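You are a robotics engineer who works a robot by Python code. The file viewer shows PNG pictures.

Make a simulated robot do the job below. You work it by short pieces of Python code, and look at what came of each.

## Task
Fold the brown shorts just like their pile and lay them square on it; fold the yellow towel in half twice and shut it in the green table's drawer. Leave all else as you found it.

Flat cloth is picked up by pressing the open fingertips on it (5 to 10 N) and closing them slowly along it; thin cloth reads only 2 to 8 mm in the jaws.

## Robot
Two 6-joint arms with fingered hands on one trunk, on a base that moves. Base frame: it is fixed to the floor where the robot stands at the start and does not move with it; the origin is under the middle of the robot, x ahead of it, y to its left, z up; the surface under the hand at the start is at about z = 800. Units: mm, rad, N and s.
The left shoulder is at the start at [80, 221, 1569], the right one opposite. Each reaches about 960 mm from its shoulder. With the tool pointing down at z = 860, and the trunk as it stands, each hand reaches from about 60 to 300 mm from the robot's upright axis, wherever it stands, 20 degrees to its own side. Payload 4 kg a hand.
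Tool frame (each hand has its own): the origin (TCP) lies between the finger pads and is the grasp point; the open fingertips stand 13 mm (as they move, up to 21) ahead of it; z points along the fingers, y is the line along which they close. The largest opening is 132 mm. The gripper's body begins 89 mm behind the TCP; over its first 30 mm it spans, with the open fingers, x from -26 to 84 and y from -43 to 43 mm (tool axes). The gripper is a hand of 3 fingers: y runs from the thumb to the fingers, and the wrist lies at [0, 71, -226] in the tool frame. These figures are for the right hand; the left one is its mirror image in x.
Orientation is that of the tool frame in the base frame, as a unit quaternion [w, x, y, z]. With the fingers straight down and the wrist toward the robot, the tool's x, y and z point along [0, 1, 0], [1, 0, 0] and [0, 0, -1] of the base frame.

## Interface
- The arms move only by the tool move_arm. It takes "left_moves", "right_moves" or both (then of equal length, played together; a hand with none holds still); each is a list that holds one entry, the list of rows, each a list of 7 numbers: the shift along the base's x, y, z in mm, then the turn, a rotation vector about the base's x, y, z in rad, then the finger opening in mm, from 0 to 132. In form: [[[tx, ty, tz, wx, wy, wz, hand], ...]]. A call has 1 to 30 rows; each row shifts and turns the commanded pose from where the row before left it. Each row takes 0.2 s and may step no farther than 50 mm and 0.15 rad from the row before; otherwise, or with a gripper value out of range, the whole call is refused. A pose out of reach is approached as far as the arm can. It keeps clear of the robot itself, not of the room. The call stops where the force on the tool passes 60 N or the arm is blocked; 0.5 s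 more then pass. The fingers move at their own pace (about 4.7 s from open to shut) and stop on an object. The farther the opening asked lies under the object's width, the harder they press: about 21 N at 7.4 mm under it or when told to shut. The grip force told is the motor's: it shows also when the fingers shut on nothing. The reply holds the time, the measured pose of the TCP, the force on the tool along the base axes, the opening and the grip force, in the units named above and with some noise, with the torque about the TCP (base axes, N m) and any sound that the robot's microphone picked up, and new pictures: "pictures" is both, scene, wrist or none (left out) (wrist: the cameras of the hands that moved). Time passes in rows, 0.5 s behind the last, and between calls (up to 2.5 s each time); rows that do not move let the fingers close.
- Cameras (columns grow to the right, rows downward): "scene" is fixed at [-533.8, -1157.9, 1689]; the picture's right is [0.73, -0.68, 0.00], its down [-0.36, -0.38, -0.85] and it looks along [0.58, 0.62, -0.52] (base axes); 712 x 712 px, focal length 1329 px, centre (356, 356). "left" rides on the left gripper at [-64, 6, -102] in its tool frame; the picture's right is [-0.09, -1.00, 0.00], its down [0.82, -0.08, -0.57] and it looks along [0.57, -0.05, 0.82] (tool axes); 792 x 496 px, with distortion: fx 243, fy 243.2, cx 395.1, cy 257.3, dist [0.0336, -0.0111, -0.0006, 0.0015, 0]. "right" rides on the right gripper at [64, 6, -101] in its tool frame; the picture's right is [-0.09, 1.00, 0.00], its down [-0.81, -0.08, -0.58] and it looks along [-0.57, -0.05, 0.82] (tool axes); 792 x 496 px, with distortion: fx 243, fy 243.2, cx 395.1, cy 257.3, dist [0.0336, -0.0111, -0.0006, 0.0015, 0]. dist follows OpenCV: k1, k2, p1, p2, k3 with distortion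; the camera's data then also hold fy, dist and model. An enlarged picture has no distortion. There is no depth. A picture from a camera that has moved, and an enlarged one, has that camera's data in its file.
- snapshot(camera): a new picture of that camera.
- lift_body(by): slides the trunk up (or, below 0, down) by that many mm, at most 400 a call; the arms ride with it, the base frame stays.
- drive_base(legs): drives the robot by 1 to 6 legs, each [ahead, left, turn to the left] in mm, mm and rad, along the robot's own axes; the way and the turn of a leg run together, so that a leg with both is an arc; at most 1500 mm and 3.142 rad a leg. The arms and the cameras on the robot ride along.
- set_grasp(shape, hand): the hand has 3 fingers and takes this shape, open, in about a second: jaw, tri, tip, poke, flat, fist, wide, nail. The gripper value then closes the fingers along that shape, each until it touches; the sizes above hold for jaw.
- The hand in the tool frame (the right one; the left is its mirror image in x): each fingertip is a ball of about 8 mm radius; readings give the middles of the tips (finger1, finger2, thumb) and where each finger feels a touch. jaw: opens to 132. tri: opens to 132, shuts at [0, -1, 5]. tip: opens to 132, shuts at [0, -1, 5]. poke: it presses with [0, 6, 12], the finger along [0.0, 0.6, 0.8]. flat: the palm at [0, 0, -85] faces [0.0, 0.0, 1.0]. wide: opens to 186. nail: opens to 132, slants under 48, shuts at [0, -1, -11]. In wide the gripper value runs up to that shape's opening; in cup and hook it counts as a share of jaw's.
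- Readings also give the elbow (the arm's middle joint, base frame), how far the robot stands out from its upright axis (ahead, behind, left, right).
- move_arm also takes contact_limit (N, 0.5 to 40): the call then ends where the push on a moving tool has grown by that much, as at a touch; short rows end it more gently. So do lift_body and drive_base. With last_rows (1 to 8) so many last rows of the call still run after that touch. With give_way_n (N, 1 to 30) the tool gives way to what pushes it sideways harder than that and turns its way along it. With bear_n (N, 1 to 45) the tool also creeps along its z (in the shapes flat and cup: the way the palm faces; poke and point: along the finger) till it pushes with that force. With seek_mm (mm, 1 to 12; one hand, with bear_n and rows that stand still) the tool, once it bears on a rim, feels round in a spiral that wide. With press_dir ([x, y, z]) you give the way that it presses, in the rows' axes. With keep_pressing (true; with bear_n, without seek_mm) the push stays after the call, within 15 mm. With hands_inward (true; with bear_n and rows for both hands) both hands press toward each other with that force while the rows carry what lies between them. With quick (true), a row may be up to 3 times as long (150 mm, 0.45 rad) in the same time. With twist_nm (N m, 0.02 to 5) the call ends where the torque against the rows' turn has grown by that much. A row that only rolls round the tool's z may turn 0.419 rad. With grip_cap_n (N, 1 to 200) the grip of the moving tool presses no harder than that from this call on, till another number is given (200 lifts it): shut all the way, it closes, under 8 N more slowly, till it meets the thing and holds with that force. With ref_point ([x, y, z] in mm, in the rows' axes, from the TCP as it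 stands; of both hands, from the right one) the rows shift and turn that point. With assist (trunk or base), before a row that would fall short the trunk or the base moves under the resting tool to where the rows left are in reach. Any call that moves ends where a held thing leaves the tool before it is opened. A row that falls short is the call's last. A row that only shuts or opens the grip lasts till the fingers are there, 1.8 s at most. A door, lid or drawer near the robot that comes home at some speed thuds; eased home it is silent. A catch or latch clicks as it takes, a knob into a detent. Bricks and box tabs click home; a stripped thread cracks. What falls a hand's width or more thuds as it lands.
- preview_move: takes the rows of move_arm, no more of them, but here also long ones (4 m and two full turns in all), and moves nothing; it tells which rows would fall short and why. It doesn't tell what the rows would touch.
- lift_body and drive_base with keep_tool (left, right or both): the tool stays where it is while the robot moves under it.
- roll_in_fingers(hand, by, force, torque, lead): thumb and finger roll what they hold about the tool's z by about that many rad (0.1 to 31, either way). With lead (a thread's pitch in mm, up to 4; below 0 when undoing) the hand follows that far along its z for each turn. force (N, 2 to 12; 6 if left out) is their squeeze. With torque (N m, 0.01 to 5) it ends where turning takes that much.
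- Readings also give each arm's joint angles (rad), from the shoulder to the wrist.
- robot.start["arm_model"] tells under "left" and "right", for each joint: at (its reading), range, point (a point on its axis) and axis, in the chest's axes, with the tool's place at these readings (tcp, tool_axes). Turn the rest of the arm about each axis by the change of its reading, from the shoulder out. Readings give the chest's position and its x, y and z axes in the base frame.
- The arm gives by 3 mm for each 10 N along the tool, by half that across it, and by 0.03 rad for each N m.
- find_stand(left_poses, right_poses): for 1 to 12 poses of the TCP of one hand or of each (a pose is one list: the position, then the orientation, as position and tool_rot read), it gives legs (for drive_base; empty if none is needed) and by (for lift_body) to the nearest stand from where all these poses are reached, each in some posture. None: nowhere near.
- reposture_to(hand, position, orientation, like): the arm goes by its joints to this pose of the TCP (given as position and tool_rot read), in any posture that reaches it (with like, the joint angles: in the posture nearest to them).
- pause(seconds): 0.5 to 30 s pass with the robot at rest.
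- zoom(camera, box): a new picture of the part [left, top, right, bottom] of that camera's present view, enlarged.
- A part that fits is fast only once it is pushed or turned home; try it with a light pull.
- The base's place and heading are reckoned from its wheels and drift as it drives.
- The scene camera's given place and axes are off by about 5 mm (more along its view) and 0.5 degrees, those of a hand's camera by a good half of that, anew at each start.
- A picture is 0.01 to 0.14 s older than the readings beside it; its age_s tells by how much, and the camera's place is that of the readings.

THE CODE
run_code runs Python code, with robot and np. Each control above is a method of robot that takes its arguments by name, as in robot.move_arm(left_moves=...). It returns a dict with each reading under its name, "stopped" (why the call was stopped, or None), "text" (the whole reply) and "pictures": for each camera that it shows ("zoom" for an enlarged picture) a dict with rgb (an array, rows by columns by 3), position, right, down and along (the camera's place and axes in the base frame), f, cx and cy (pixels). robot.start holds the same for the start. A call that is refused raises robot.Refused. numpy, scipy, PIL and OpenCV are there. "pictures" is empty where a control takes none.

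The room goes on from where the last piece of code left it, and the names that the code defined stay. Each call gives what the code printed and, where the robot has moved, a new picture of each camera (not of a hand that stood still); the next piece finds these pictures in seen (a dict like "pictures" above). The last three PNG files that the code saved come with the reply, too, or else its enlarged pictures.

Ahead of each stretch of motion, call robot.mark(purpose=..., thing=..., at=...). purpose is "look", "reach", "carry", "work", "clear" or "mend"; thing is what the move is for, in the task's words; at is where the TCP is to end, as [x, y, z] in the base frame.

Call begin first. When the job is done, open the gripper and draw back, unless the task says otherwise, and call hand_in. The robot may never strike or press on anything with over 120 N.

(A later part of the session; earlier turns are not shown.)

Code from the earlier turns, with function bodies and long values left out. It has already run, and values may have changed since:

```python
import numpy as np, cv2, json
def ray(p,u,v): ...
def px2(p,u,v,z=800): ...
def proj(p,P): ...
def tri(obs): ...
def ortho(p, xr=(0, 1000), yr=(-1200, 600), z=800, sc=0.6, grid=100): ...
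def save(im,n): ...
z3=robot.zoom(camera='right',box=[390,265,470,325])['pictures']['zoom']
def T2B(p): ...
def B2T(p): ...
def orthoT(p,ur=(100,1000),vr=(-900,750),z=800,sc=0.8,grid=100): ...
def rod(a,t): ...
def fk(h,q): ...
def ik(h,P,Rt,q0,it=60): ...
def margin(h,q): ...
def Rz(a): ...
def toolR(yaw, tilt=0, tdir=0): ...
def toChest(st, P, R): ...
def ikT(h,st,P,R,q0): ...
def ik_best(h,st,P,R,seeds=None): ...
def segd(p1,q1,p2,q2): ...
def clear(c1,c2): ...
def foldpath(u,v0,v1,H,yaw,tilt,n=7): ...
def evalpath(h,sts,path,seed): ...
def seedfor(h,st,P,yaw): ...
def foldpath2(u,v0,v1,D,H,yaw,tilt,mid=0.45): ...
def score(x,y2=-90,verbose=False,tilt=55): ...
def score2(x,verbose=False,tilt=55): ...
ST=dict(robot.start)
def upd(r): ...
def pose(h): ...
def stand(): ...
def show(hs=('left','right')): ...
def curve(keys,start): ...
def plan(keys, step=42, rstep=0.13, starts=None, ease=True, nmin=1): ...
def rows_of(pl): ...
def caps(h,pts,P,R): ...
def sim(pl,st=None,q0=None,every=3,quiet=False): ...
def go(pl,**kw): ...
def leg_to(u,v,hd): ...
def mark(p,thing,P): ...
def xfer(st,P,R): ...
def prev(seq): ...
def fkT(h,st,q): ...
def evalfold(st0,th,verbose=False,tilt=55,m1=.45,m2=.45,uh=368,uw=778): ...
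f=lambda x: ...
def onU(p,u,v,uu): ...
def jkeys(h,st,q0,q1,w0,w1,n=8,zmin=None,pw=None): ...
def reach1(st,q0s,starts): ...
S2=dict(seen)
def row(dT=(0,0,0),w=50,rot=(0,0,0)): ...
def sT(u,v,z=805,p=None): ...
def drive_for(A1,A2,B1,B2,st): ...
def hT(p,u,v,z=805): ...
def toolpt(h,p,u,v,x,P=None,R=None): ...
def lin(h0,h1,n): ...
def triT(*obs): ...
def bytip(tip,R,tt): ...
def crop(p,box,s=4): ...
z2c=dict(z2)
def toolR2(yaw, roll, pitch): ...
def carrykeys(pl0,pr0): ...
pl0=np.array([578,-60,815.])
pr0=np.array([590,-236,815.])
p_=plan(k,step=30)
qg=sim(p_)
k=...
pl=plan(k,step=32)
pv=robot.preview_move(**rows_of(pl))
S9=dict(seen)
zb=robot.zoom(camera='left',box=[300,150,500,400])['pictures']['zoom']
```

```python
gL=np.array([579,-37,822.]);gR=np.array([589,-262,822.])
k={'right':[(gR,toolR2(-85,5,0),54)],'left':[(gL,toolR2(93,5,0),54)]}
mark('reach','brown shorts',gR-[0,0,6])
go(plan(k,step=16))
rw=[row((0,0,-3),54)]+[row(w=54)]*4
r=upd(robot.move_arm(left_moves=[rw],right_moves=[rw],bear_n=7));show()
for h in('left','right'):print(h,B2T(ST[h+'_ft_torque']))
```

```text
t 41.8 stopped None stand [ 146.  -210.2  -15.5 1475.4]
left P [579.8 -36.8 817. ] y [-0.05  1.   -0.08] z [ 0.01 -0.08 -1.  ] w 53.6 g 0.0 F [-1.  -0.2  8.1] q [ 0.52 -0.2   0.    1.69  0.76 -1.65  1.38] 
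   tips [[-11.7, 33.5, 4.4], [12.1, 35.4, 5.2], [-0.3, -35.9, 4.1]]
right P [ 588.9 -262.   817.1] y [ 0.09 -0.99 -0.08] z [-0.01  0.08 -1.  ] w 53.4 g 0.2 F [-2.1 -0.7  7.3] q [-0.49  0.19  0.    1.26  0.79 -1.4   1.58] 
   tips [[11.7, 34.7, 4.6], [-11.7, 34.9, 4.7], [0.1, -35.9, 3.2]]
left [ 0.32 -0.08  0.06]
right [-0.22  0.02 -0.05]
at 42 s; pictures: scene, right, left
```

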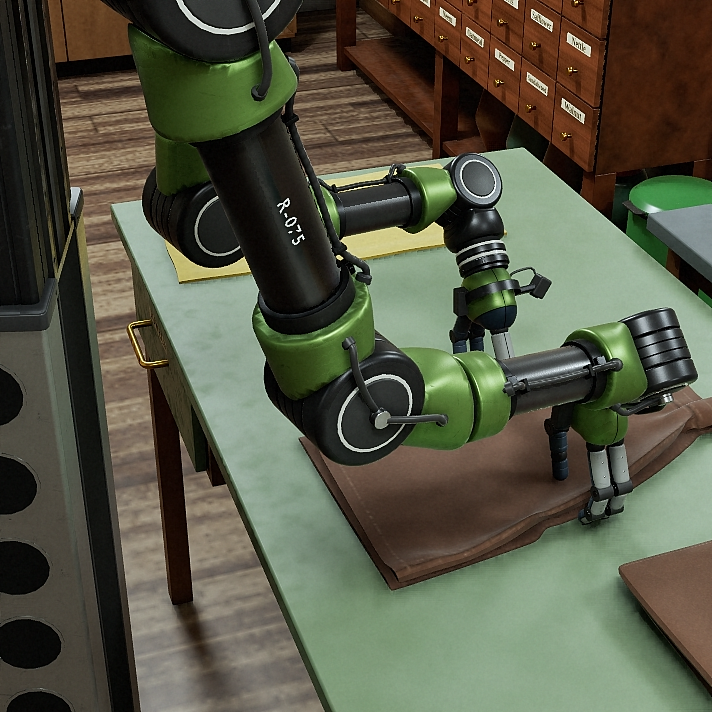

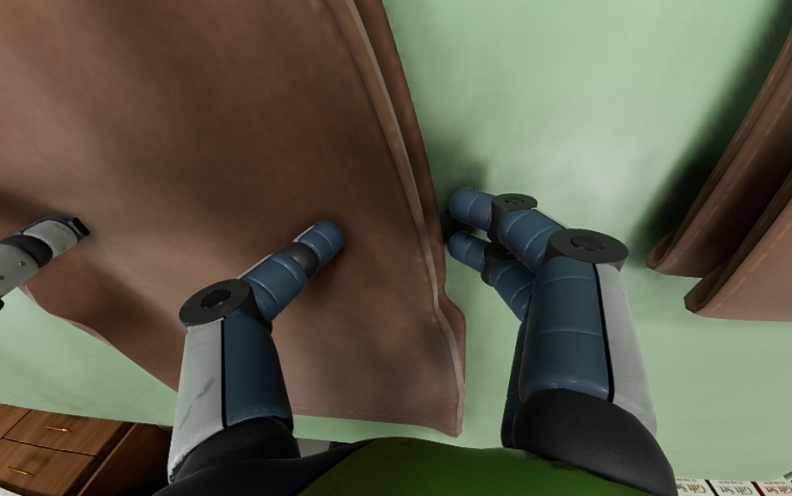

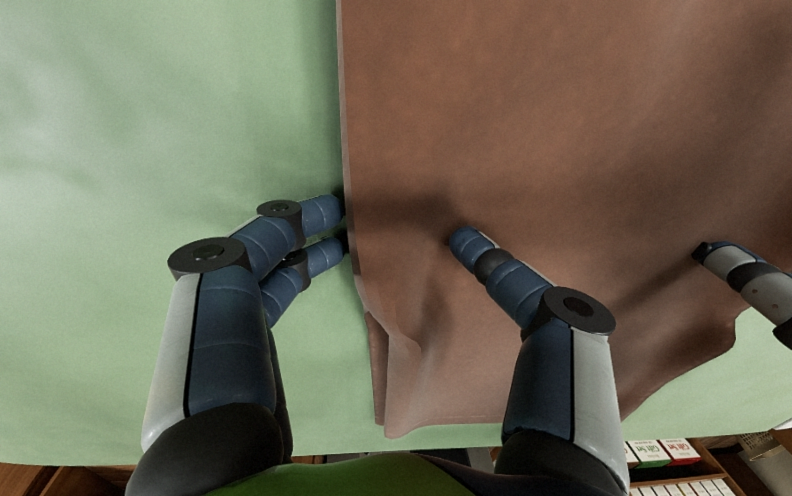

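```python
mark('work','brown shorts',gR+[0,22,-8])
ws=list(np.linspace(54,0,14)[1:])
rl=[row((0.1,-1.7,-0.2),w) for w in ws]+[row(w=0)]*2
rr=[row((-0.15,1.7,-0.2),w) for w in ws]+[row(w=0)]*2
r=upd(robot.move_arm(left_moves=[rl],right_moves=[rr],bear_n=7));show()
zb=robot.zoom(camera='left',box=[290,130,510,330])['pictures']['zoom'];zc=robot.zoom(camera='right',box=[290,130,510,330])['pictures']['zoom'];zd=robot.zoom(camera='scene',box=[480,400,680,580])['pictures']['zoom']
```

```text
t 45.0 stopped None stand [ 146.  -210.2  -15.5 1475.3]
left P [581.5 -59.  812.7] y [-0.05  1.   -0.09] z [ 0.   -0.09 -1.  ] w 14.6 g 21.5 F [-0.7  2.2  7.2] q [ 0.45 -0.2   0.    1.68  0.78 -1.59  1.42] 
   tips [[-11.5, 7.9, 2.1], [11.6, 9.6, 1.8], [0.3, -8.9, -0.3]]
right P [ 587.6 -239.7  813.2] y [ 0.09 -0.99 -0.09] z [-0.01  0.09 -1.  ] w 14.7 g 20.5 F [-0.8 -2.9  8. ] q [-0.54  0.21  0.    1.23  0.8  -1.35  1.6 ] 
   tips [[12.4, 8.5, 1.3], [-12.0, 10.0, 2.3], [0.2, -10.1, 1.4]]
at 45 s; pictures: scene, right, left, 073_zoom.png, 074_zoom.png, 075_zoom.png
```

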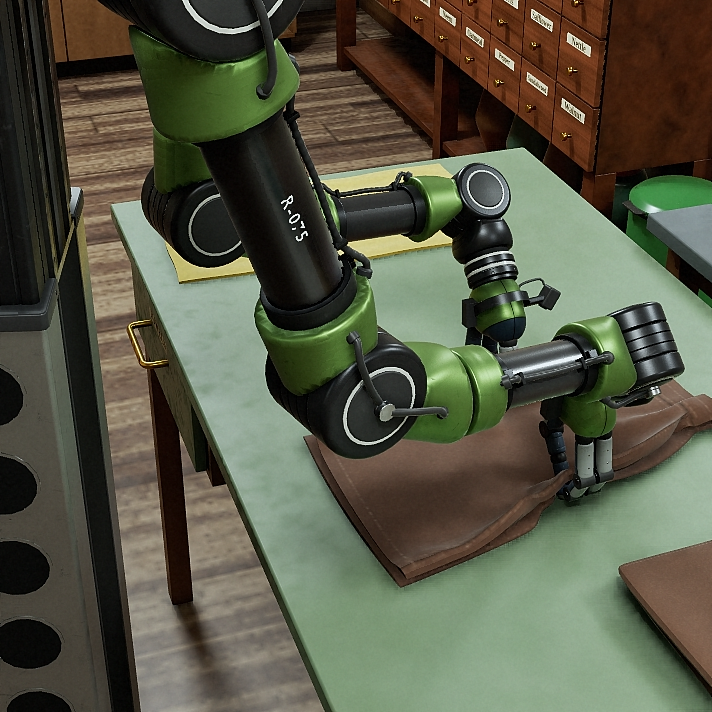

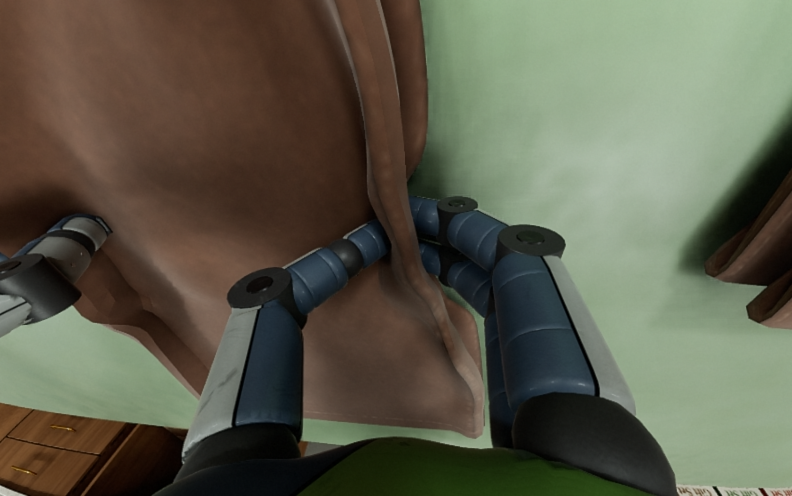

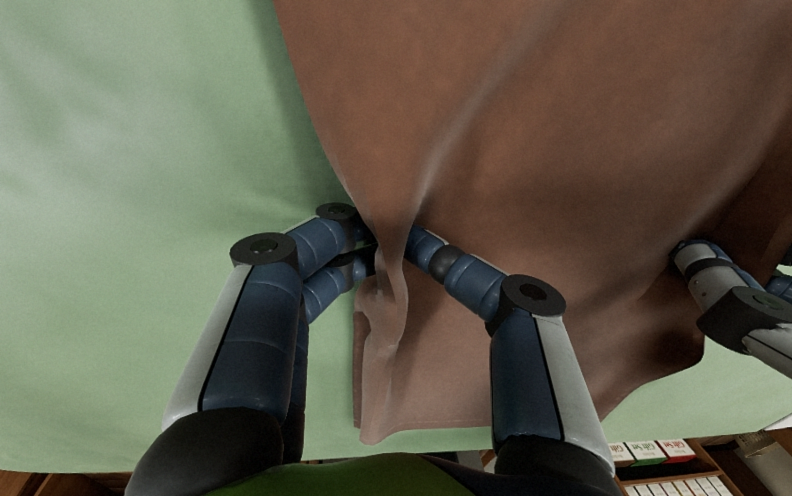

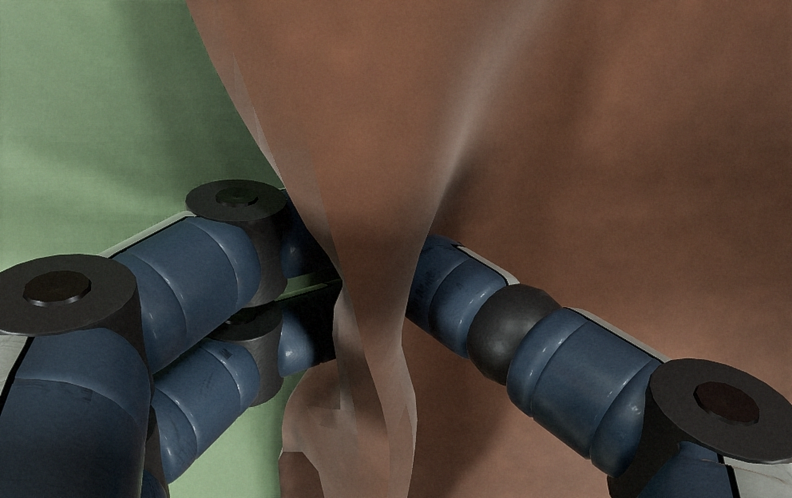

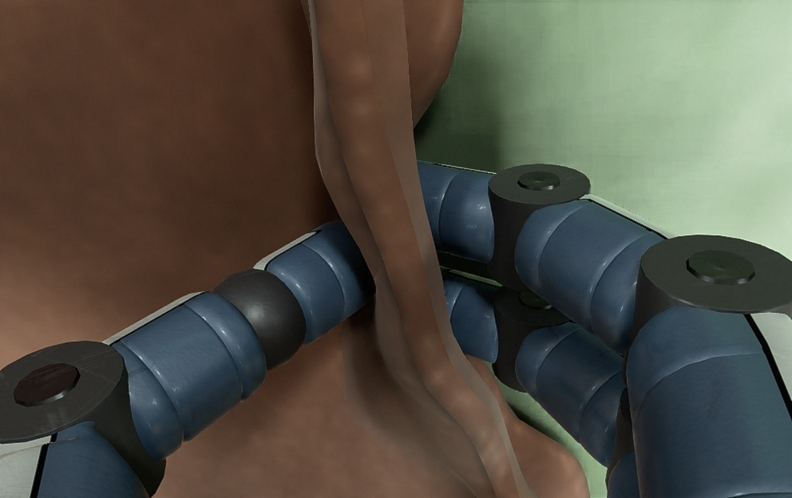

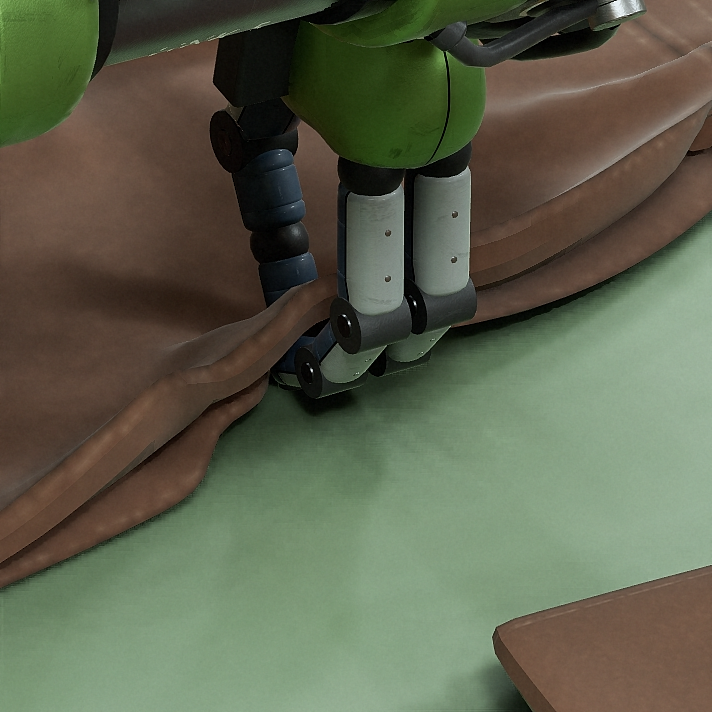

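```python
pl0,RL0=pose('left');pr0,RR0=pose('right')
def pitchR(R,p):
    ax=np.array([np.cos(np.radians(93)),np.sin(np.radians(93)),0]);return rod(ax,-np.radians(p))@R
k={'left':[(pl0+[0,0,25],RL0,0),(pl0+[8,0,80],pitchR(RL0,6),0)],'right':[(pr0+[0,0,25],RR0,0),(pr0+[8,0,80],pitchR(RR0,6),0)]}
pl=plan(k,step=16,starts={h:(*pose(h),0) for h in k})
mark('work','brown shorts',k['right'][-1][0]);go(pl);show()
zd=robot.zoom(camera='scene',box=[380,330,712,620])['pictures']['zoom']
```

```text
t 47.1 stopped None stand [ 146.  -210.2  -15.5 1475.2]
left P [588.9 -59.6 889.6] y [-0.04  1.   -0.08] z [ 0.11 -0.08 -0.99] w 10.7 g 21.0 F [-0.7 -0.1 -0.8] q [ 0.45 -0.27  0.    1.96  0.79 -1.67  1.49] 
   tips [[-11.8, 8.8, 2.7], [12.0, 8.5, 2.7], [0.0, -8.1, 0.9]]
right P [ 595.8 -239.4  890.9] y [ 0.1  -0.99 -0.08] z [ 0.09  0.09 -0.99] w 10.2 g 21.2 F [-0.   0.1 -0.6] q [-0.55  0.14  0.    1.55  0.75 -1.45  1.71] 
   tips [[11.5, 9.0, 3.2], [-12.2, 10.1, 3.7], [-0.2, -8.2, 0.7]]
at 47 s; pictures: scene, right, left, 078_zoom.png
```

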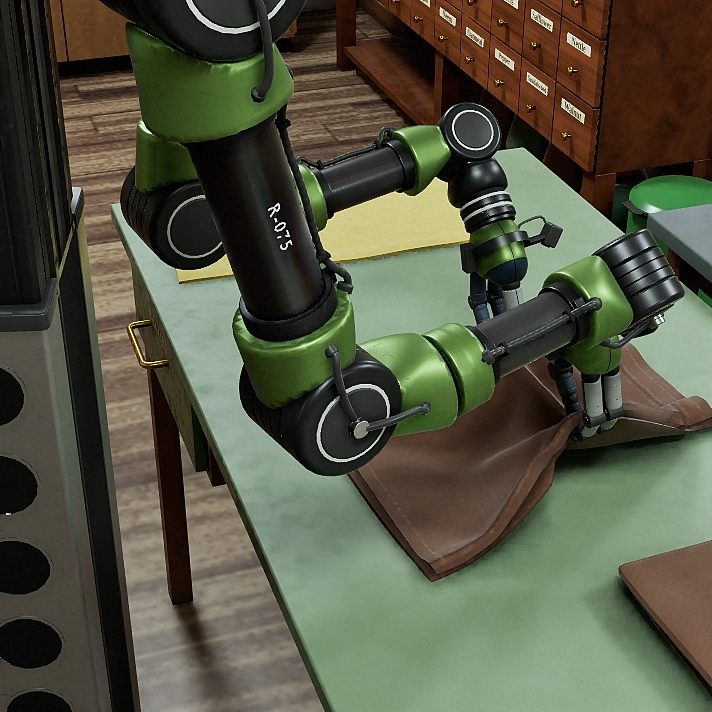

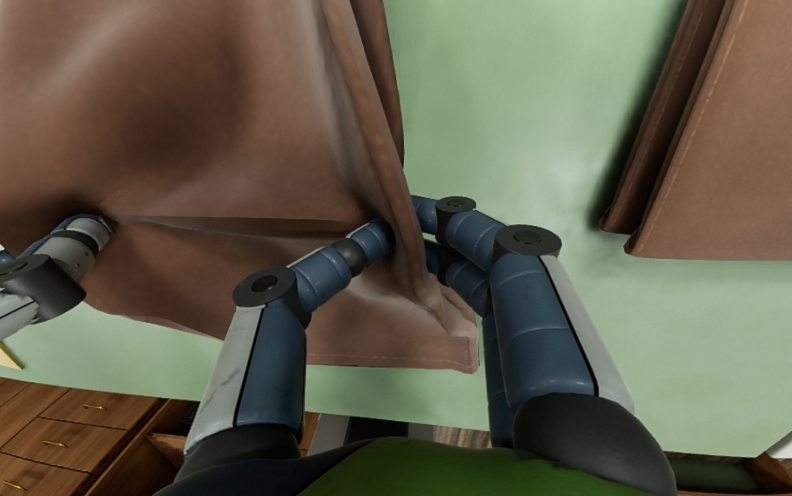

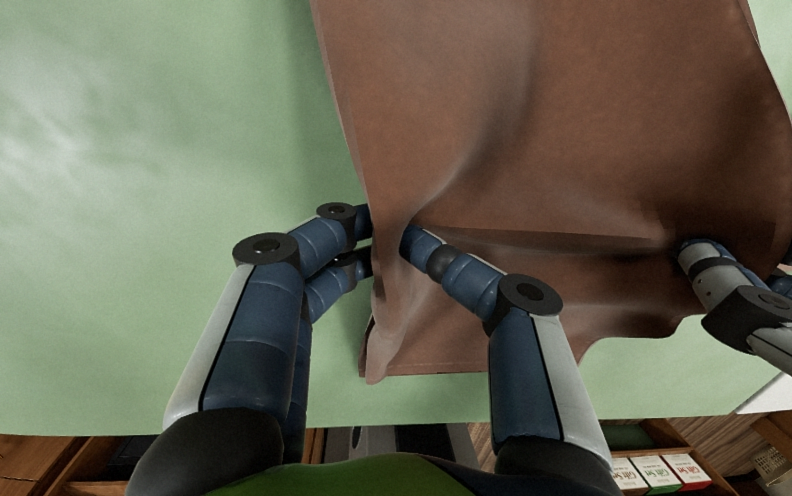

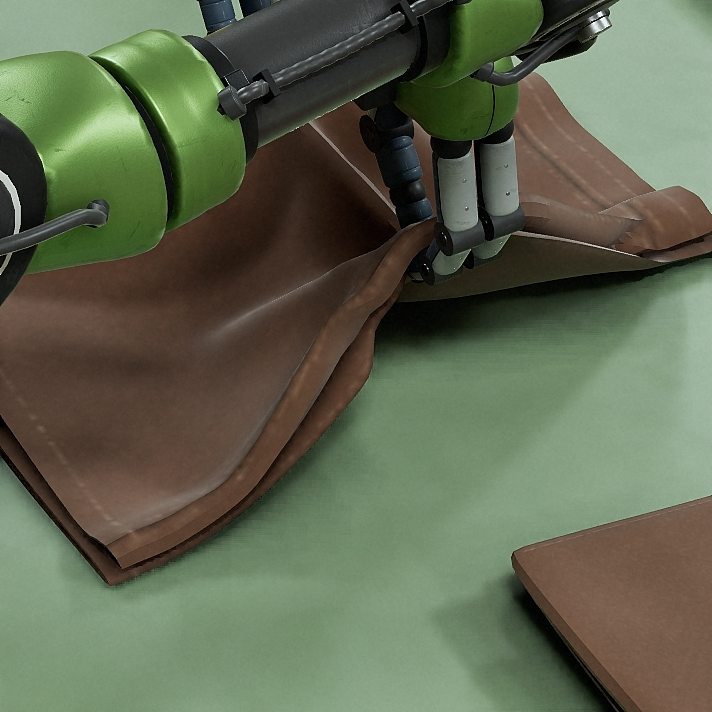

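```python
def ck(seq,yawL=0): return {'left':[(pl0+[a,b,c],pitchR(RL0,p),0) for a,b,c,p in seq],'right':[(pr0+[a,b,c],pitchR(RR0,p),0) for a,b,c,p in seq]}
k=ck([(45,-8,185,26),(125,-95,285,44),(215,-270,300,50),(262,-368,298,50)])
pl=plan(k,step=34,rstep=0.1,starts={h:(*pose(h),0) for h in k});q_=sim(pl)
pv=robot.preview_move(**rows_of(pl));print(pv['text'])
if 'every row is in reach' in pv['text']:
    mark('carry','brown shorts',k['right'][-1][0]);go(pl);show()
```

```text
0  l [589. -60. 890.] q[ 0.43 -0.27  1.96  0.79 -1.66  1.5 ] e0.000 el1103 wr1107 r [ 596. -239.  891.] q[-0.54  0.13  1.55  0.75 -1.46  1.7 ] e0.000 el1109 wr1109 cl 99
3  l [611. -63. 964.] q[ 0.43 -0.33  2.19  0.81 -1.61  1.46] e0.000 el1108 wr1170 r [ 617. -243.  965.] q[-0.54  0.07  1.81  0.71 -1.43  1.67] e0.000 el1104 wr1172 cl 100
6  l [ 654.  -88. 1045.] q[ 0.32 -0.3   2.34  0.79 -1.5   1.49] e0.000 el1106 wr1228 r [ 660. -269. 1046.] q[-0.47  0.08  1.97  0.71 -1.44  1.57] e0.000 el1105 wr1230 cl 101
9  l [ 705. -152. 1097.] q[ 0.07 -0.2   2.34  0.63 -1.31  1.6 ] e0.000 el1100 wr1256 r [ 711. -332. 1098.] q[-0.3   0.14  1.98  0.81 -1.46  1.39] e0.000 el1110 wr1258 cl 101
12  l [ 752. -236. 1108.] q[-0.15 -0.02  2.18  0.44 -1.18  1.74] e0.000 el1099 wr1258 r [ 758. -417. 1109.] q[-0.11  0.25  1.84  0.92 -1.53  1.21] e0.000 el1123 wr1260 cl 101
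15  l [ 794. -324. 1113.] q[-0.32  0.15  1.95  0.29 -1.05  1.83] e0.000 el1111 wr1254 r [ 800. -505. 1113.] q[ 0.06  0.39  1.63  1.02 -1.57  1.03] e0.000 el1143 wr1257 cl 101
18  l [ 837. -412. 1112.] q[-0.42  0.37  1.65  0.2  -0.94  1.9 ] e0.000 el1139 wr1253 r [ 843. -593. 1112.] q[ 0.18  0.58  1.31  1.06 -1.61  0.86] e0.000 el1183 wr1255 cl 101
19  l [ 844. -427. 1111.] q[-0.43  0.4   1.59  0.18 -0.91  1.91] e0.000 el1145 wr1252 r [ 850. -608. 1111.] q[ 0.2   0.62  1.24  1.07 -1.61  0.83] e0.000 el1192 wr1254 cl 101
rows 19 err 0.000 margin 0.20 clear 99 maxdq 0.12
every row is in reach
left fingertips at the last pose, as now bent (base frame): [[606.0, -732.0, 1118.0], [591.0, -727.0, 1099.0], [590.0, -744.0, 1111.0]]
right fingertips at the last pose, as now bent (base frame): [[531.0, -915.0, 1119.0], [517.0, -911.0, 1100.0], [527.0, -896.0, 1111.0]]
t 52.2 stopped None stand [ 146.  -210.2  -15.5 1475.2]
left P [ 843.2 -427.3 1111.1] y [ 0.02  1.   -0.06] z [ 0.77 -0.05 -0.64] w 9.1 g 21.1 F [-2.7  1.9  0.2] q [-0.42  0.39  0.    1.62  0.2  -0.92  1.91] 
   tips [[-11.6, 9.4, 3.4], [12.0, 8.5, 2.7], [0.0, -8.1, 0.9]]
right P [ 850.  -608.  1111.2] y [ 0.14 -0.99 -0.03] z [ 0.76  0.13 -0.64] w 9.4 g 20.9 F [-0.3 -1.1 -1.9] q [ 0.19  0.61  0.    1.27  1.07 -1.6   0.84] 
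   tips [[12.4, 7.1, 2.5], [-12.2, 10.1, 3.7], [-0.2, -8.2, 0.7]]
at 53 s; pictures: scene, right, left
```

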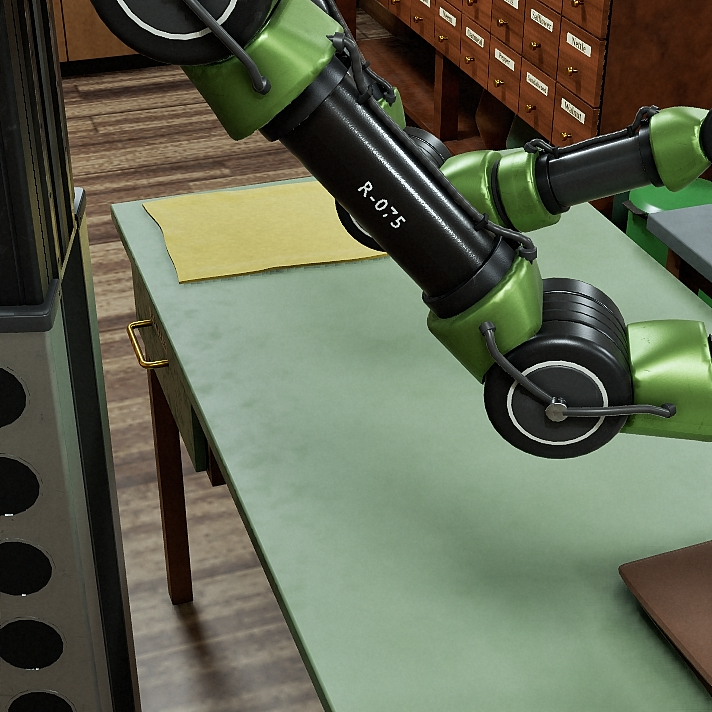

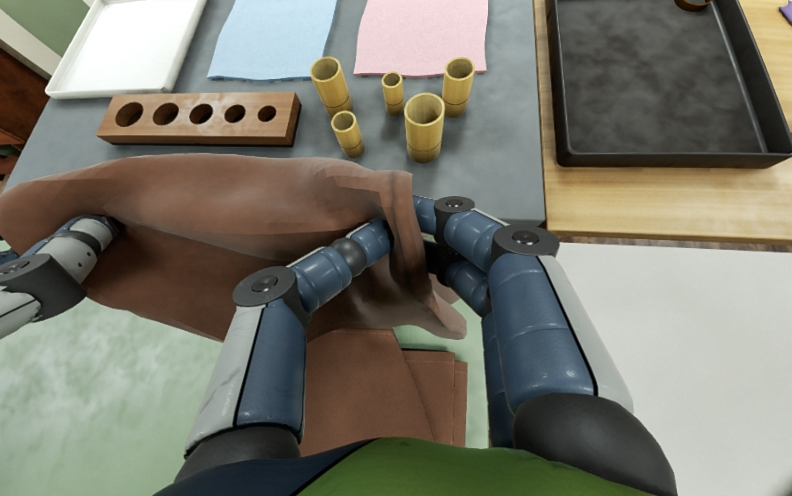

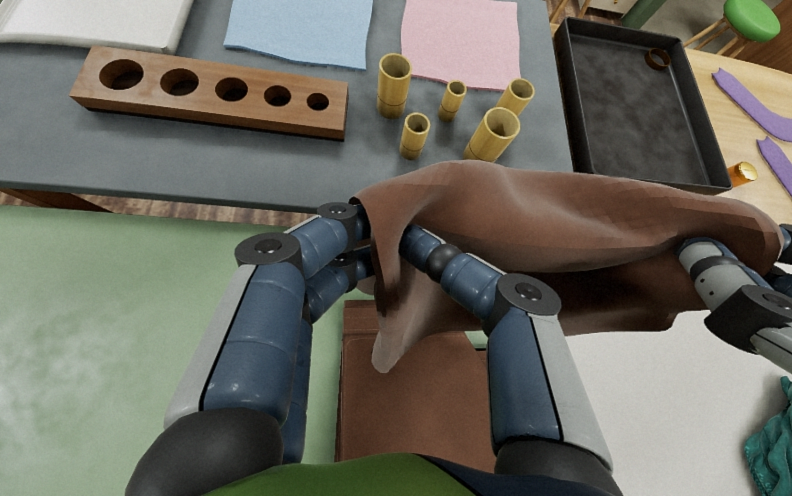

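```python
S10=dict(seen)
zb=robot.zoom(camera='left',box=[300,230,700,470])['pictures']['zoom'];zc=robot.zoom(camera='right',box=[200,230,560,470])['pictures']['zoom']
a=orthoT(S10['left'],ur=(550,950),vr=(-780,-300),z=826,sc=1.4,grid=50);b=orthoT(S10['right'],ur=(550,950),vr=(-780,-300),z=822,sc=1.4,grid=50)
save(np.hstack([a,b]),'a.png');save(zb['rgb'],'b.png');save(zc['rgb'],'c.png')
```

```text
at 55 s; pictures: a.png, b.png, c.png
```

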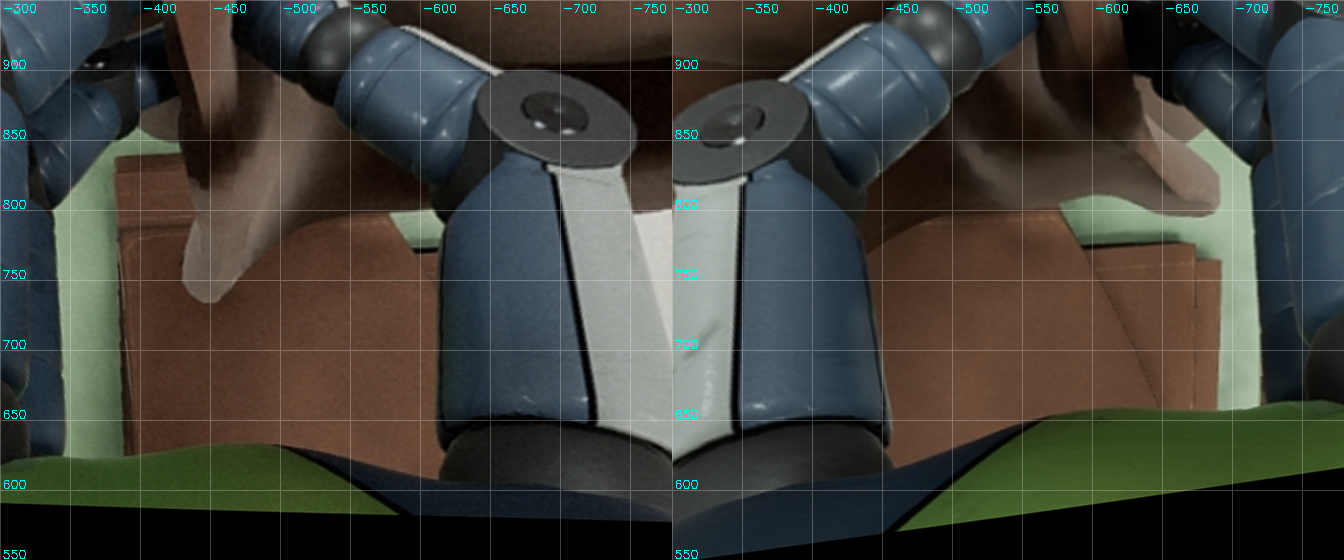

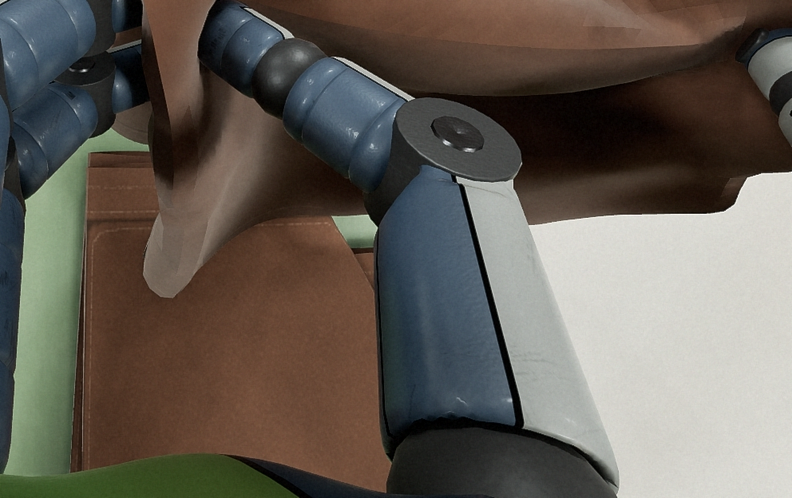

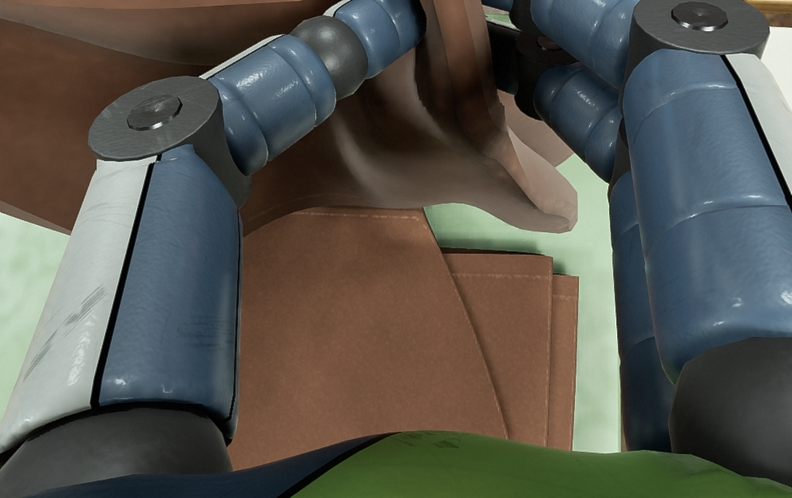

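```python
print('outer hem corner',triT((zc,562,229),(zb,733,208)))
print('hem mid?',triT((zc,330,207),(zb,330,216)))
d=B2T(ray(zb,163,296));o=B2T(zb['position']);PL,_=pose('left')
for z in (950,920,900,880,860):
    p=o+d*(z-o[2])/d[2];print(p.round(),np.linalg.norm(p-PL).round())
seq=[(300,-374,265,68),(290,-376,236,72),(215,-378,200,70),(120,-379,130,62),(45,-380,72,52),(8,-380,48,45)]
k=ck(seq);pl=plan(k,step=28,rstep=0.1,starts={h:(*pose(h),0) for h in k});q_=sim(pl)
print(robot.preview_move(**rows_of(pl))['text'])
```

```text
outer hem corner (array([ 808.6, -646.7, 1054.4]), array([2.1, 2.1]))
hem mid? (array([ 800.1, -535.9,  928.3]), array([1.1, 1.1]))
[ 757. -436.  950.] 183.0
[ 752. -438.  920.] 212.0
[ 748. -440.  900.] 232.0
[ 744. -442.  880.] 252.0
[ 741. -443.  860.] 272.0
0  l [ 843. -427. 1111.] q[-0.43  0.4   1.59  0.19 -0.91  1.91] e0.000 el1145 wr1252 r [ 850. -608. 1111.] q[ 0.2   0.61  1.24  1.07 -1.6   0.82] e0.000 el1192 wr1253 cl 102
3  l [ 879. -432. 1085.] q[-0.43  0.39  1.41  0.16 -0.55  1.74] e0.000 el1142 wr1182 r [ 885. -613. 1085.] q[ 0.2   0.63  1.02  1.21 -1.41  0.45] e0.000 el1195 wr1184 cl 101
6  l [ 846. -436. 1034.] q[-0.5   0.29  1.32 -0.02 -0.28  1.83] e0.000 el1128 wr1105 r [ 852. -617. 1034.] q[ 0.24  0.52  0.98  1.32 -1.38  0.19] e0.000 el1170 wr1109 cl 101
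9  l [ 773. -437.  998.] q[-0.61  0.17  1.42 -0.34 -0.31  2.2 ] e0.000 el1112 wr1080 r [ 779. -618.  998.] q[ 0.31  0.34  1.19  1.28 -1.46  0.25] e0.000 el1135 wr1083 cl 101
12  l [ 708. -438.  948.] q[-0.71  0.09  1.43 -0.57 -0.34  2.53] e0.000 el1105 wr1049 r [ 715. -619.  948.] q[ 0.38  0.21  1.27  1.22 -1.53  0.26] e0.000 el1118 wr1052 cl 101
15  l [ 644. -439.  898.] q[-0.82  0.03  1.42 -0.65 -0.39  2.75] e0.000 el1102 wr1024 r [ 650. -620.  898.] q[ 0.45  0.12  1.32  1.12 -1.61  0.28] e0.000 el1108 wr1027 cl 101
18  l [ 590. -439.  861.] q[-0.89 -0.    1.43 -0.52 -0.46  2.79] e0.000 el1100 wr1016 r [ 596. -620.  861.] q[ 0.5   0.06  1.37  1.   -1.69  0.36] e0.000 el1104 wr1018 cl 101
rows 18 err 0.000 margin 0.19 clear 101 maxdq 0.16
every row is in reach
left fingertips at the last pose, as now bent (base frame): [[371.0, -639.0, 866.0], [354.0, -633.0, 849.0], [354.0, -650.0, 860.0]]
right fingertips at the last pose, as now bent (base frame): [[296.0, -820.0, 868.0], [280.0, -817.0, 850.0], [291.0, -802.0, 861.0]]
at 55 s; pictures: scene
```

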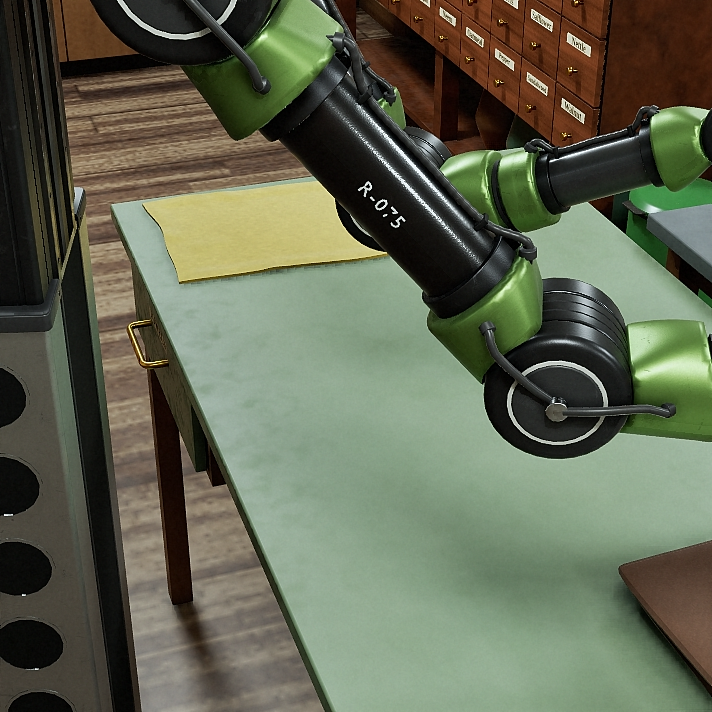

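```python
seq=[(264,-376,256,57),(205,-379,205,60),(115,-380,135,58)]
k=ck(seq);pl=plan(k,step=22,rstep=0.08,starts={h:(*pose(h),0) for h in k});q_=sim(pl,quiet=True)
mark('carry','brown shorts',k['right'][-1][0]);go(pl);show()
```

```text
rows 12 err 0.000 margin 0.41 clear 101 maxdq 0.12
t 58.1 stopped None stand [ 146.  -210.2  -15.5 1475.2]
left P [ 697.1 -438.2  948. ] y [ 0.02  1.   -0.04] z [ 0.85 -0.04 -0.52] w 9.1 g 20.9 F [-2.6  2.1  0.5] q [-0.71  0.07  0.    1.5  -0.41 -0.41  2.43] 
   tips [[-12.2, 8.4, 3.3], [12.0, 8.5, 2.7], [0.0, -8.1, 0.9]]
right P [ 702.4 -619.   948.7] y [ 0.14 -0.99 -0.02] z [ 0.84  0.13 -0.53] w 9.3 g 21.0 F [-0.3 -1.  -1.1] q [ 0.37  0.19  0.    1.36  1.16 -1.56  0.38] 
   tips [[12.4, 7.1, 2.5], [-11.9, 9.4, 4.3], [-0.2, -8.2, 0.7]]
at 58 s; pictures: scene, right, left
```

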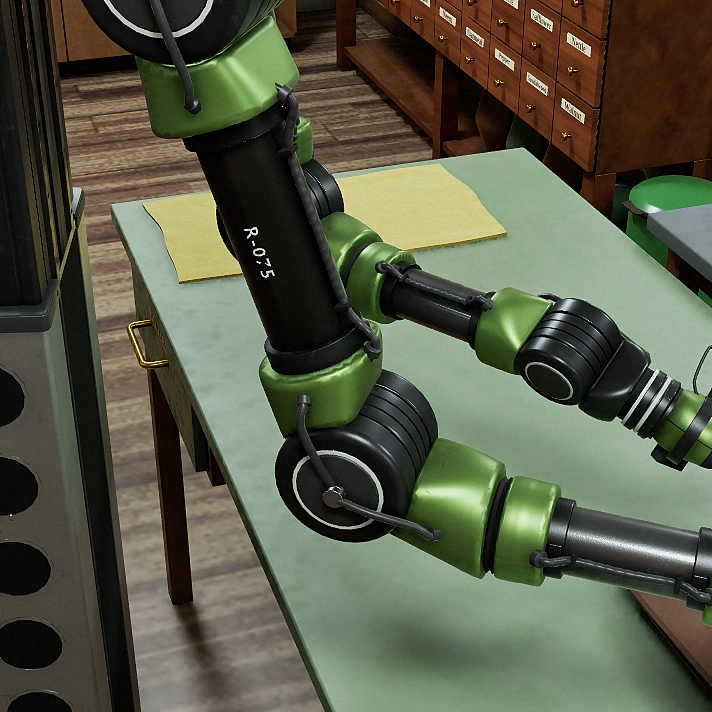

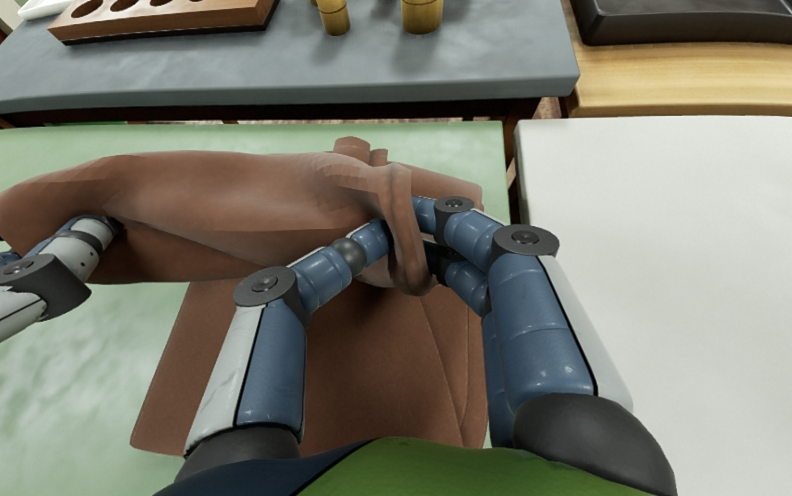

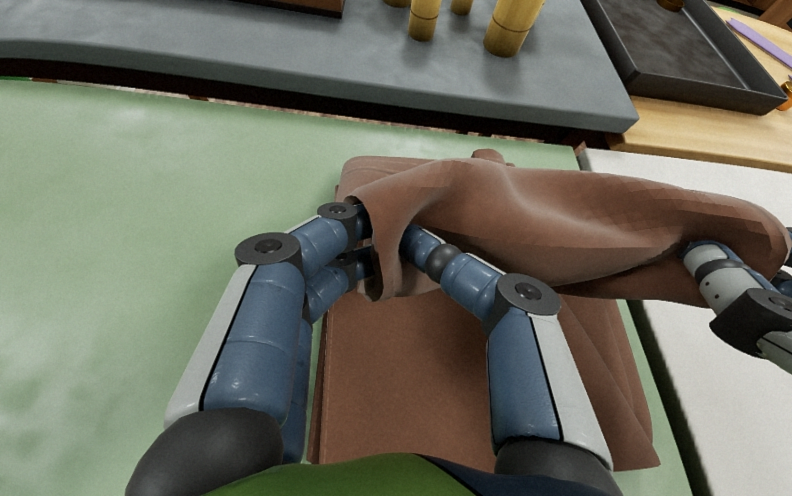

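```python
S11=dict(seen)
print('pile near-left',hT(S11['right'],131,447,826).round(),'near-right',hT(S11['left'],660,466,826).round(),'left edge',hT(S11['right'],190,283,827).round(),hT(S11['left'],322,440,827).round(),hT(S11['left'],331,300,827).round())
for z in (815,830,845):print(z,'waist L',hT(S11['left'],346,160,z).round(),'hem R',hT(S11['right'],482,188,z).round(),'waist R',hT(S11['right'],360,138,z).round(),hT(S11['left'],497,150,z).round())
print('waist R',triT((S11['right'],350,138),(S11['left'],487,150)),'notch',triT((S11['right'],420,294),(S11['left'],712,306)))
zb=robot.zoom(camera='left',box=[290,120,560,330])['pictures']['zoom'];zc=robot.zoom(camera='right',box=[270,110,540,320])['pictures']['zoom']
```

```text
pile near-left [ 563. -395.] near-right [ 573. -676.] left edge [ 705. -387.] [ 590. -401.] [ 695. -393.]
815 waist L [ 874. -387.] hem R [ 843. -695.] waist R [ 924. -537.] [ 922. -591.]
830 waist L [ 860. -390.] hem R [ 831. -691.] waist R [ 907. -543.] [ 904. -581.]
845 waist L [ 846. -392.] hem R [ 819. -687.] waist R [ 890. -549.] [ 887. -571.]
waist R (array([ 865.1, -546.1,  865. ]), array([1.9, 1.9])) notch (array([ 682.6, -631.4,  929.5]), array([1.1, 1.1]))
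at 58 s; pictures: 089_zoom.png, 090_zoom.png
```

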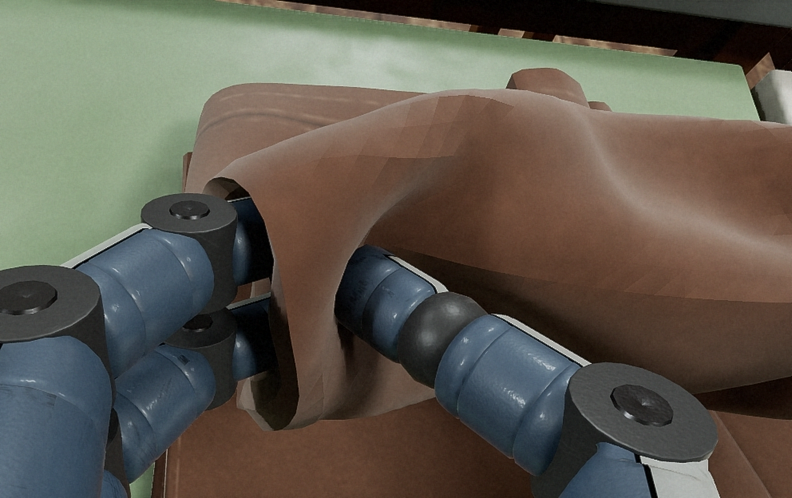

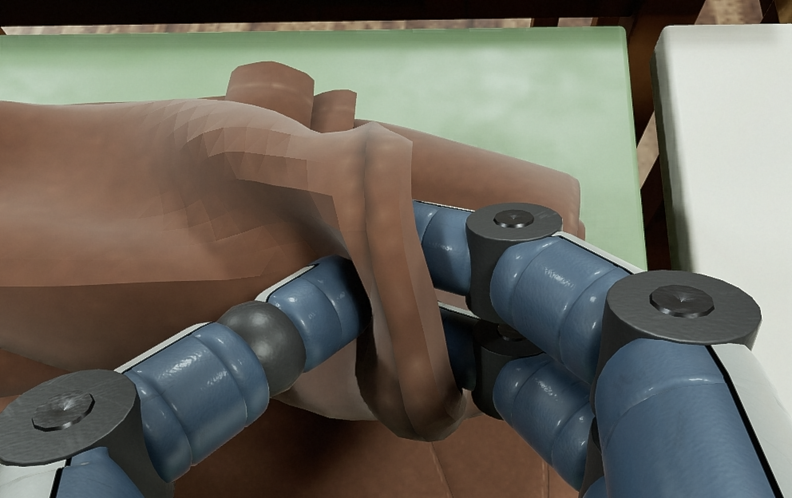

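```python
seq=[(55,-380,82,54),(14,-380,48,49)]
k=ck(seq);pl=plan(k,step=18,rstep=0.08,starts={h:(*pose(h),0) for h in k});q_=sim(pl)
mark('carry','brown shorts',k['right'][-1][0]);go(pl);show()
zd=robot.zoom(camera='scene',box=[560,470,712,712])['pictures']['zoom']
```

```text
0  l [ 697. -438.  948.] q[-0.72  0.08  1.48 -0.43 -0.41  2.45] e0.000 el1104 wr1063 r [ 702. -619.  949.] q[ 0.39  0.2   1.34  1.16 -1.57  0.37] e0.000 el1116 wr1068 cl 100
3  l [ 666. -439.  920.] q[-0.78  0.05  1.46 -0.55 -0.4   2.61] e0.000 el1102 wr1042 r [ 672. -619.  921.] q[ 0.42  0.15  1.34  1.14 -1.6   0.33] e0.000 el1111 wr1046 cl 101
6  l [ 628. -439.  887.] q[-0.85  0.02  1.42 -0.67 -0.41  2.8 ] e0.000 el1101 wr1019 r [ 634. -620.  888.] q[ 0.47  0.1   1.33  1.09 -1.63  0.29] e0.000 el1106 wr1022 cl 101
9  l [ 596. -439.  861.] q[-0.9   0.    1.39 -0.69 -0.42  2.91] e0.000 el1100 wr1004 r [ 602. -620.  861.] q[ 0.51  0.06  1.33  1.04 -1.66  0.28] e0.000 el1104 wr1007 cl 101
rows 9 err 0.000 margin 0.09 clear 100 maxdq 0.07
t 60.6 stopped None stand [ 146.1 -210.2  -15.5 1475.3]
left P [ 595.5 -439.7  860.8] y [ 0.02  1.   -0.05] z [ 0.75 -0.05 -0.66] w 9.1 g 20.7 F [-0.8  1.8  2.8] q [-0.89 -0.01  0.    1.41 -0.67 -0.42  2.89] 
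   tips [[-12.2, 8.4, 3.3], [12.0, 8.5, 2.7], [0.0, -8.1, 0.9]]
right P [ 601.8 -620.1  861.2] y [ 0.14 -0.99 -0.03] z [ 0.74  0.13 -0.66] w 9.0 g 20.9 F [ 0.7 -1.   0.9] q [ 0.5   0.06  0.    1.34  1.04 -1.65  0.29] 
   tips [[12.4, 7.1, 2.5], [-11.9, 9.4, 4.3], [-0.2, -8.2, 0.7]]
at 61 s; pictures: scene, right, left, 092_zoom.png
```

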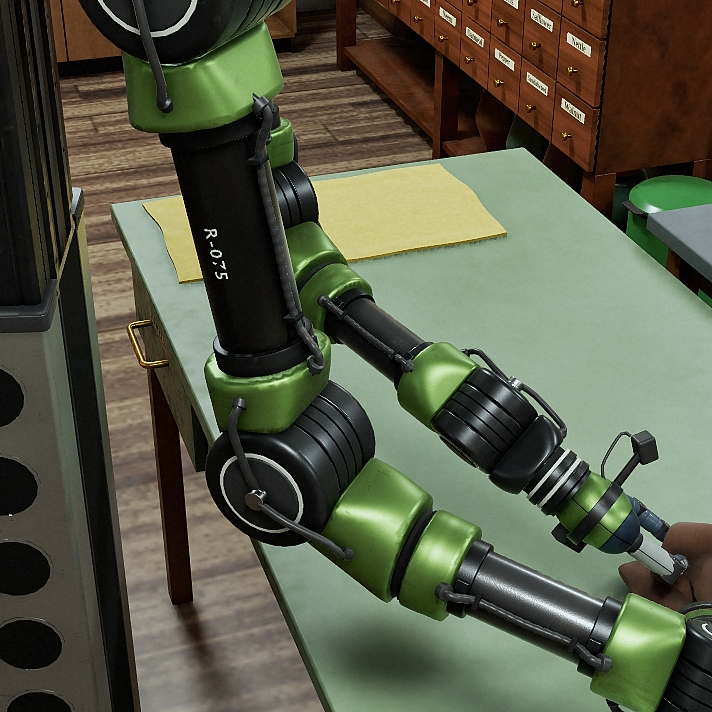

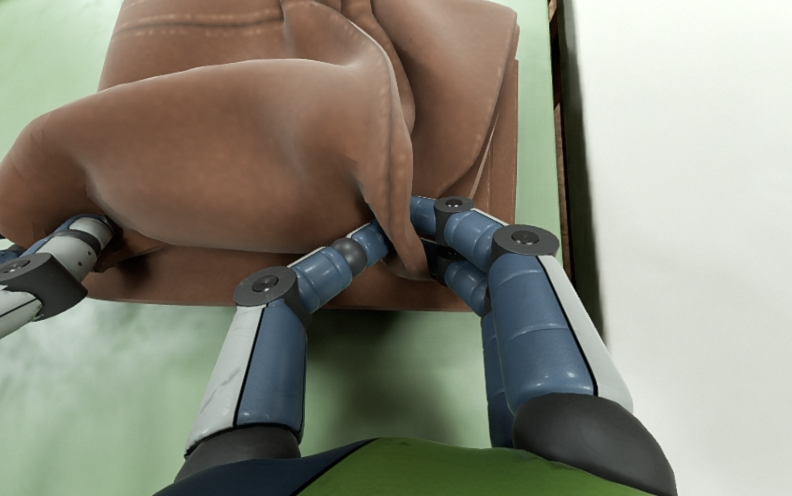

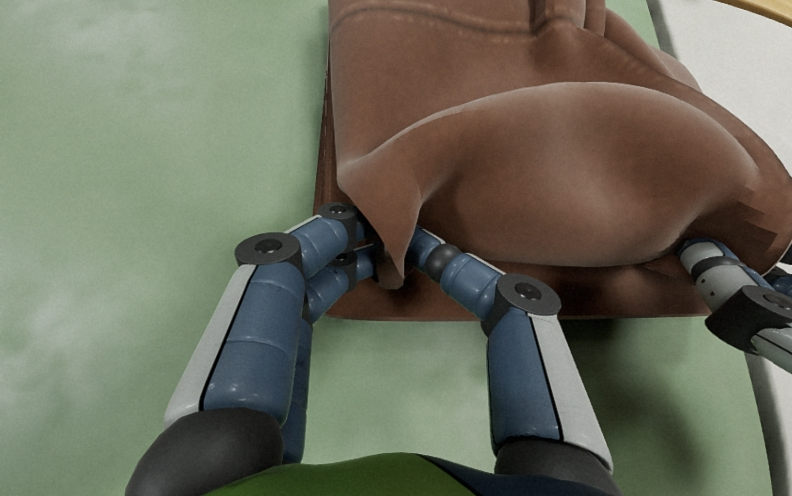

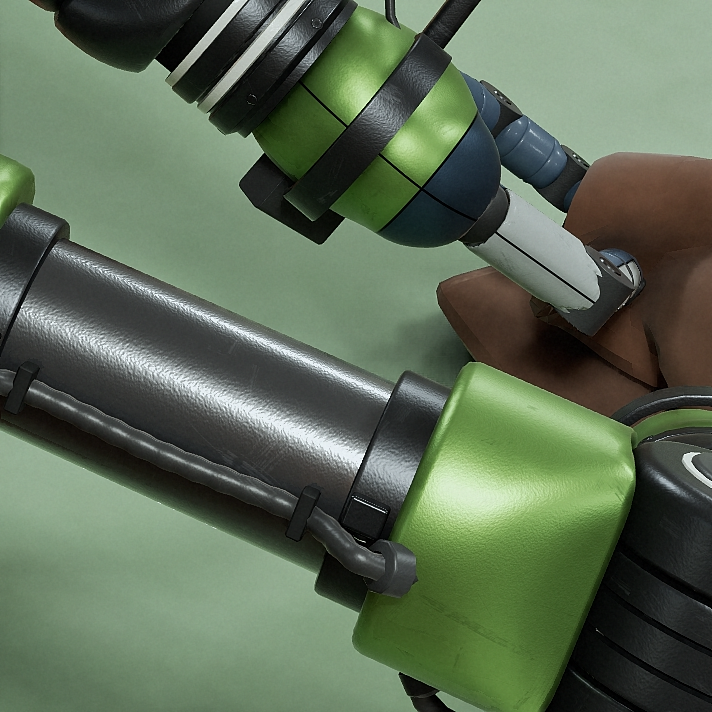

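```python
S12=dict(seen)
print('waistband seam at pleat',triT((S12['left'],541,33),(S12['right'],287,22)))
for z in (835,845,855):print(z,'wb seam L',hT(S12['left'],334,22,z).round(),hT(S12['left'],440,17,z).round(),'hem R',hT(S12['right'],517,13,z).round(),'fold mid',hT(S12['left'],560,265,z).round(),hT(S12['right'],230,250,z).round())
print('arch top',triT((S12['left'],580,82),(S12['right'],230,62)))
print('pile near',hT(S12['left'],400,319,824).round(),hT(S12['right'],400,309,824).round())
```

```text
waistband seam at pleat (array([ 753.6, -533. ,  858.8]), array([0.4, 0.4]))
835 wb seam L [ 767. -391.] [ 791. -470.] hem R [ 787. -689.] fold mid [ 598. -548.] [ 601. -509.]
845 wb seam L [ 753. -393.] [ 774. -467.] hem R [ 771. -685.] fold mid [ 595. -540.] [ 598. -518.]
855 wb seam L [ 738. -396.] [ 758. -463.] hem R [ 756. -681.] fold mid [ 593. -531.] [ 596. -527.]
arch top (array([ 685.5, -529.9,  884.2]), array([2.1, 2.1]))
pile near [ 560. -448.] [ 572. -621.]
at 61 s; pictures: none, as the robot has not moved
```

```python
k=ck([(16,-380,46,18)]);pl=plan(k,step=18,rstep=0.1,starts={h:(*pose(h),0) for h in k});q_=sim(pl,quiet=True)
mark('carry','brown shorts',k['right'][-1][0]);go(pl);show()
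```

```text
rows 7 err 0.000 margin 0.09 clear 101 maxdq 0.23
t 62.8 stopped None stand [ 146.1 -210.2  -15.5 1475.2]
left P [ 596.8 -438.6  858.5] y [-0.02  1.   -0.08] z [ 0.31 -0.07 -0.95] w 9.1 g 21.2 F [1.  0.2 2.1] q [-0.67  0.08  0.    1.5   0.3  -0.79  2.3 ] 
   tips [[-12.2, 8.4, 3.3], [12.2, 7.9, 4.1], [0.0, -8.1, 0.9]]
right P [ 603.5 -619.1  860.2] y [ 0.11 -0.99 -0.07] z [ 0.3   0.11 -0.95] w 9.0 g 21.4 F [1.2 0.4 1.4] q [ 0.34  0.23  0.    1.31  0.78 -1.83  0.84] 
   tips [[12.4, 7.1, 2.5], [-11.9, 9.4, 4.3], [-0.2, -8.2, 0.7]]
at 63 s; pictures: scene, right, left
```

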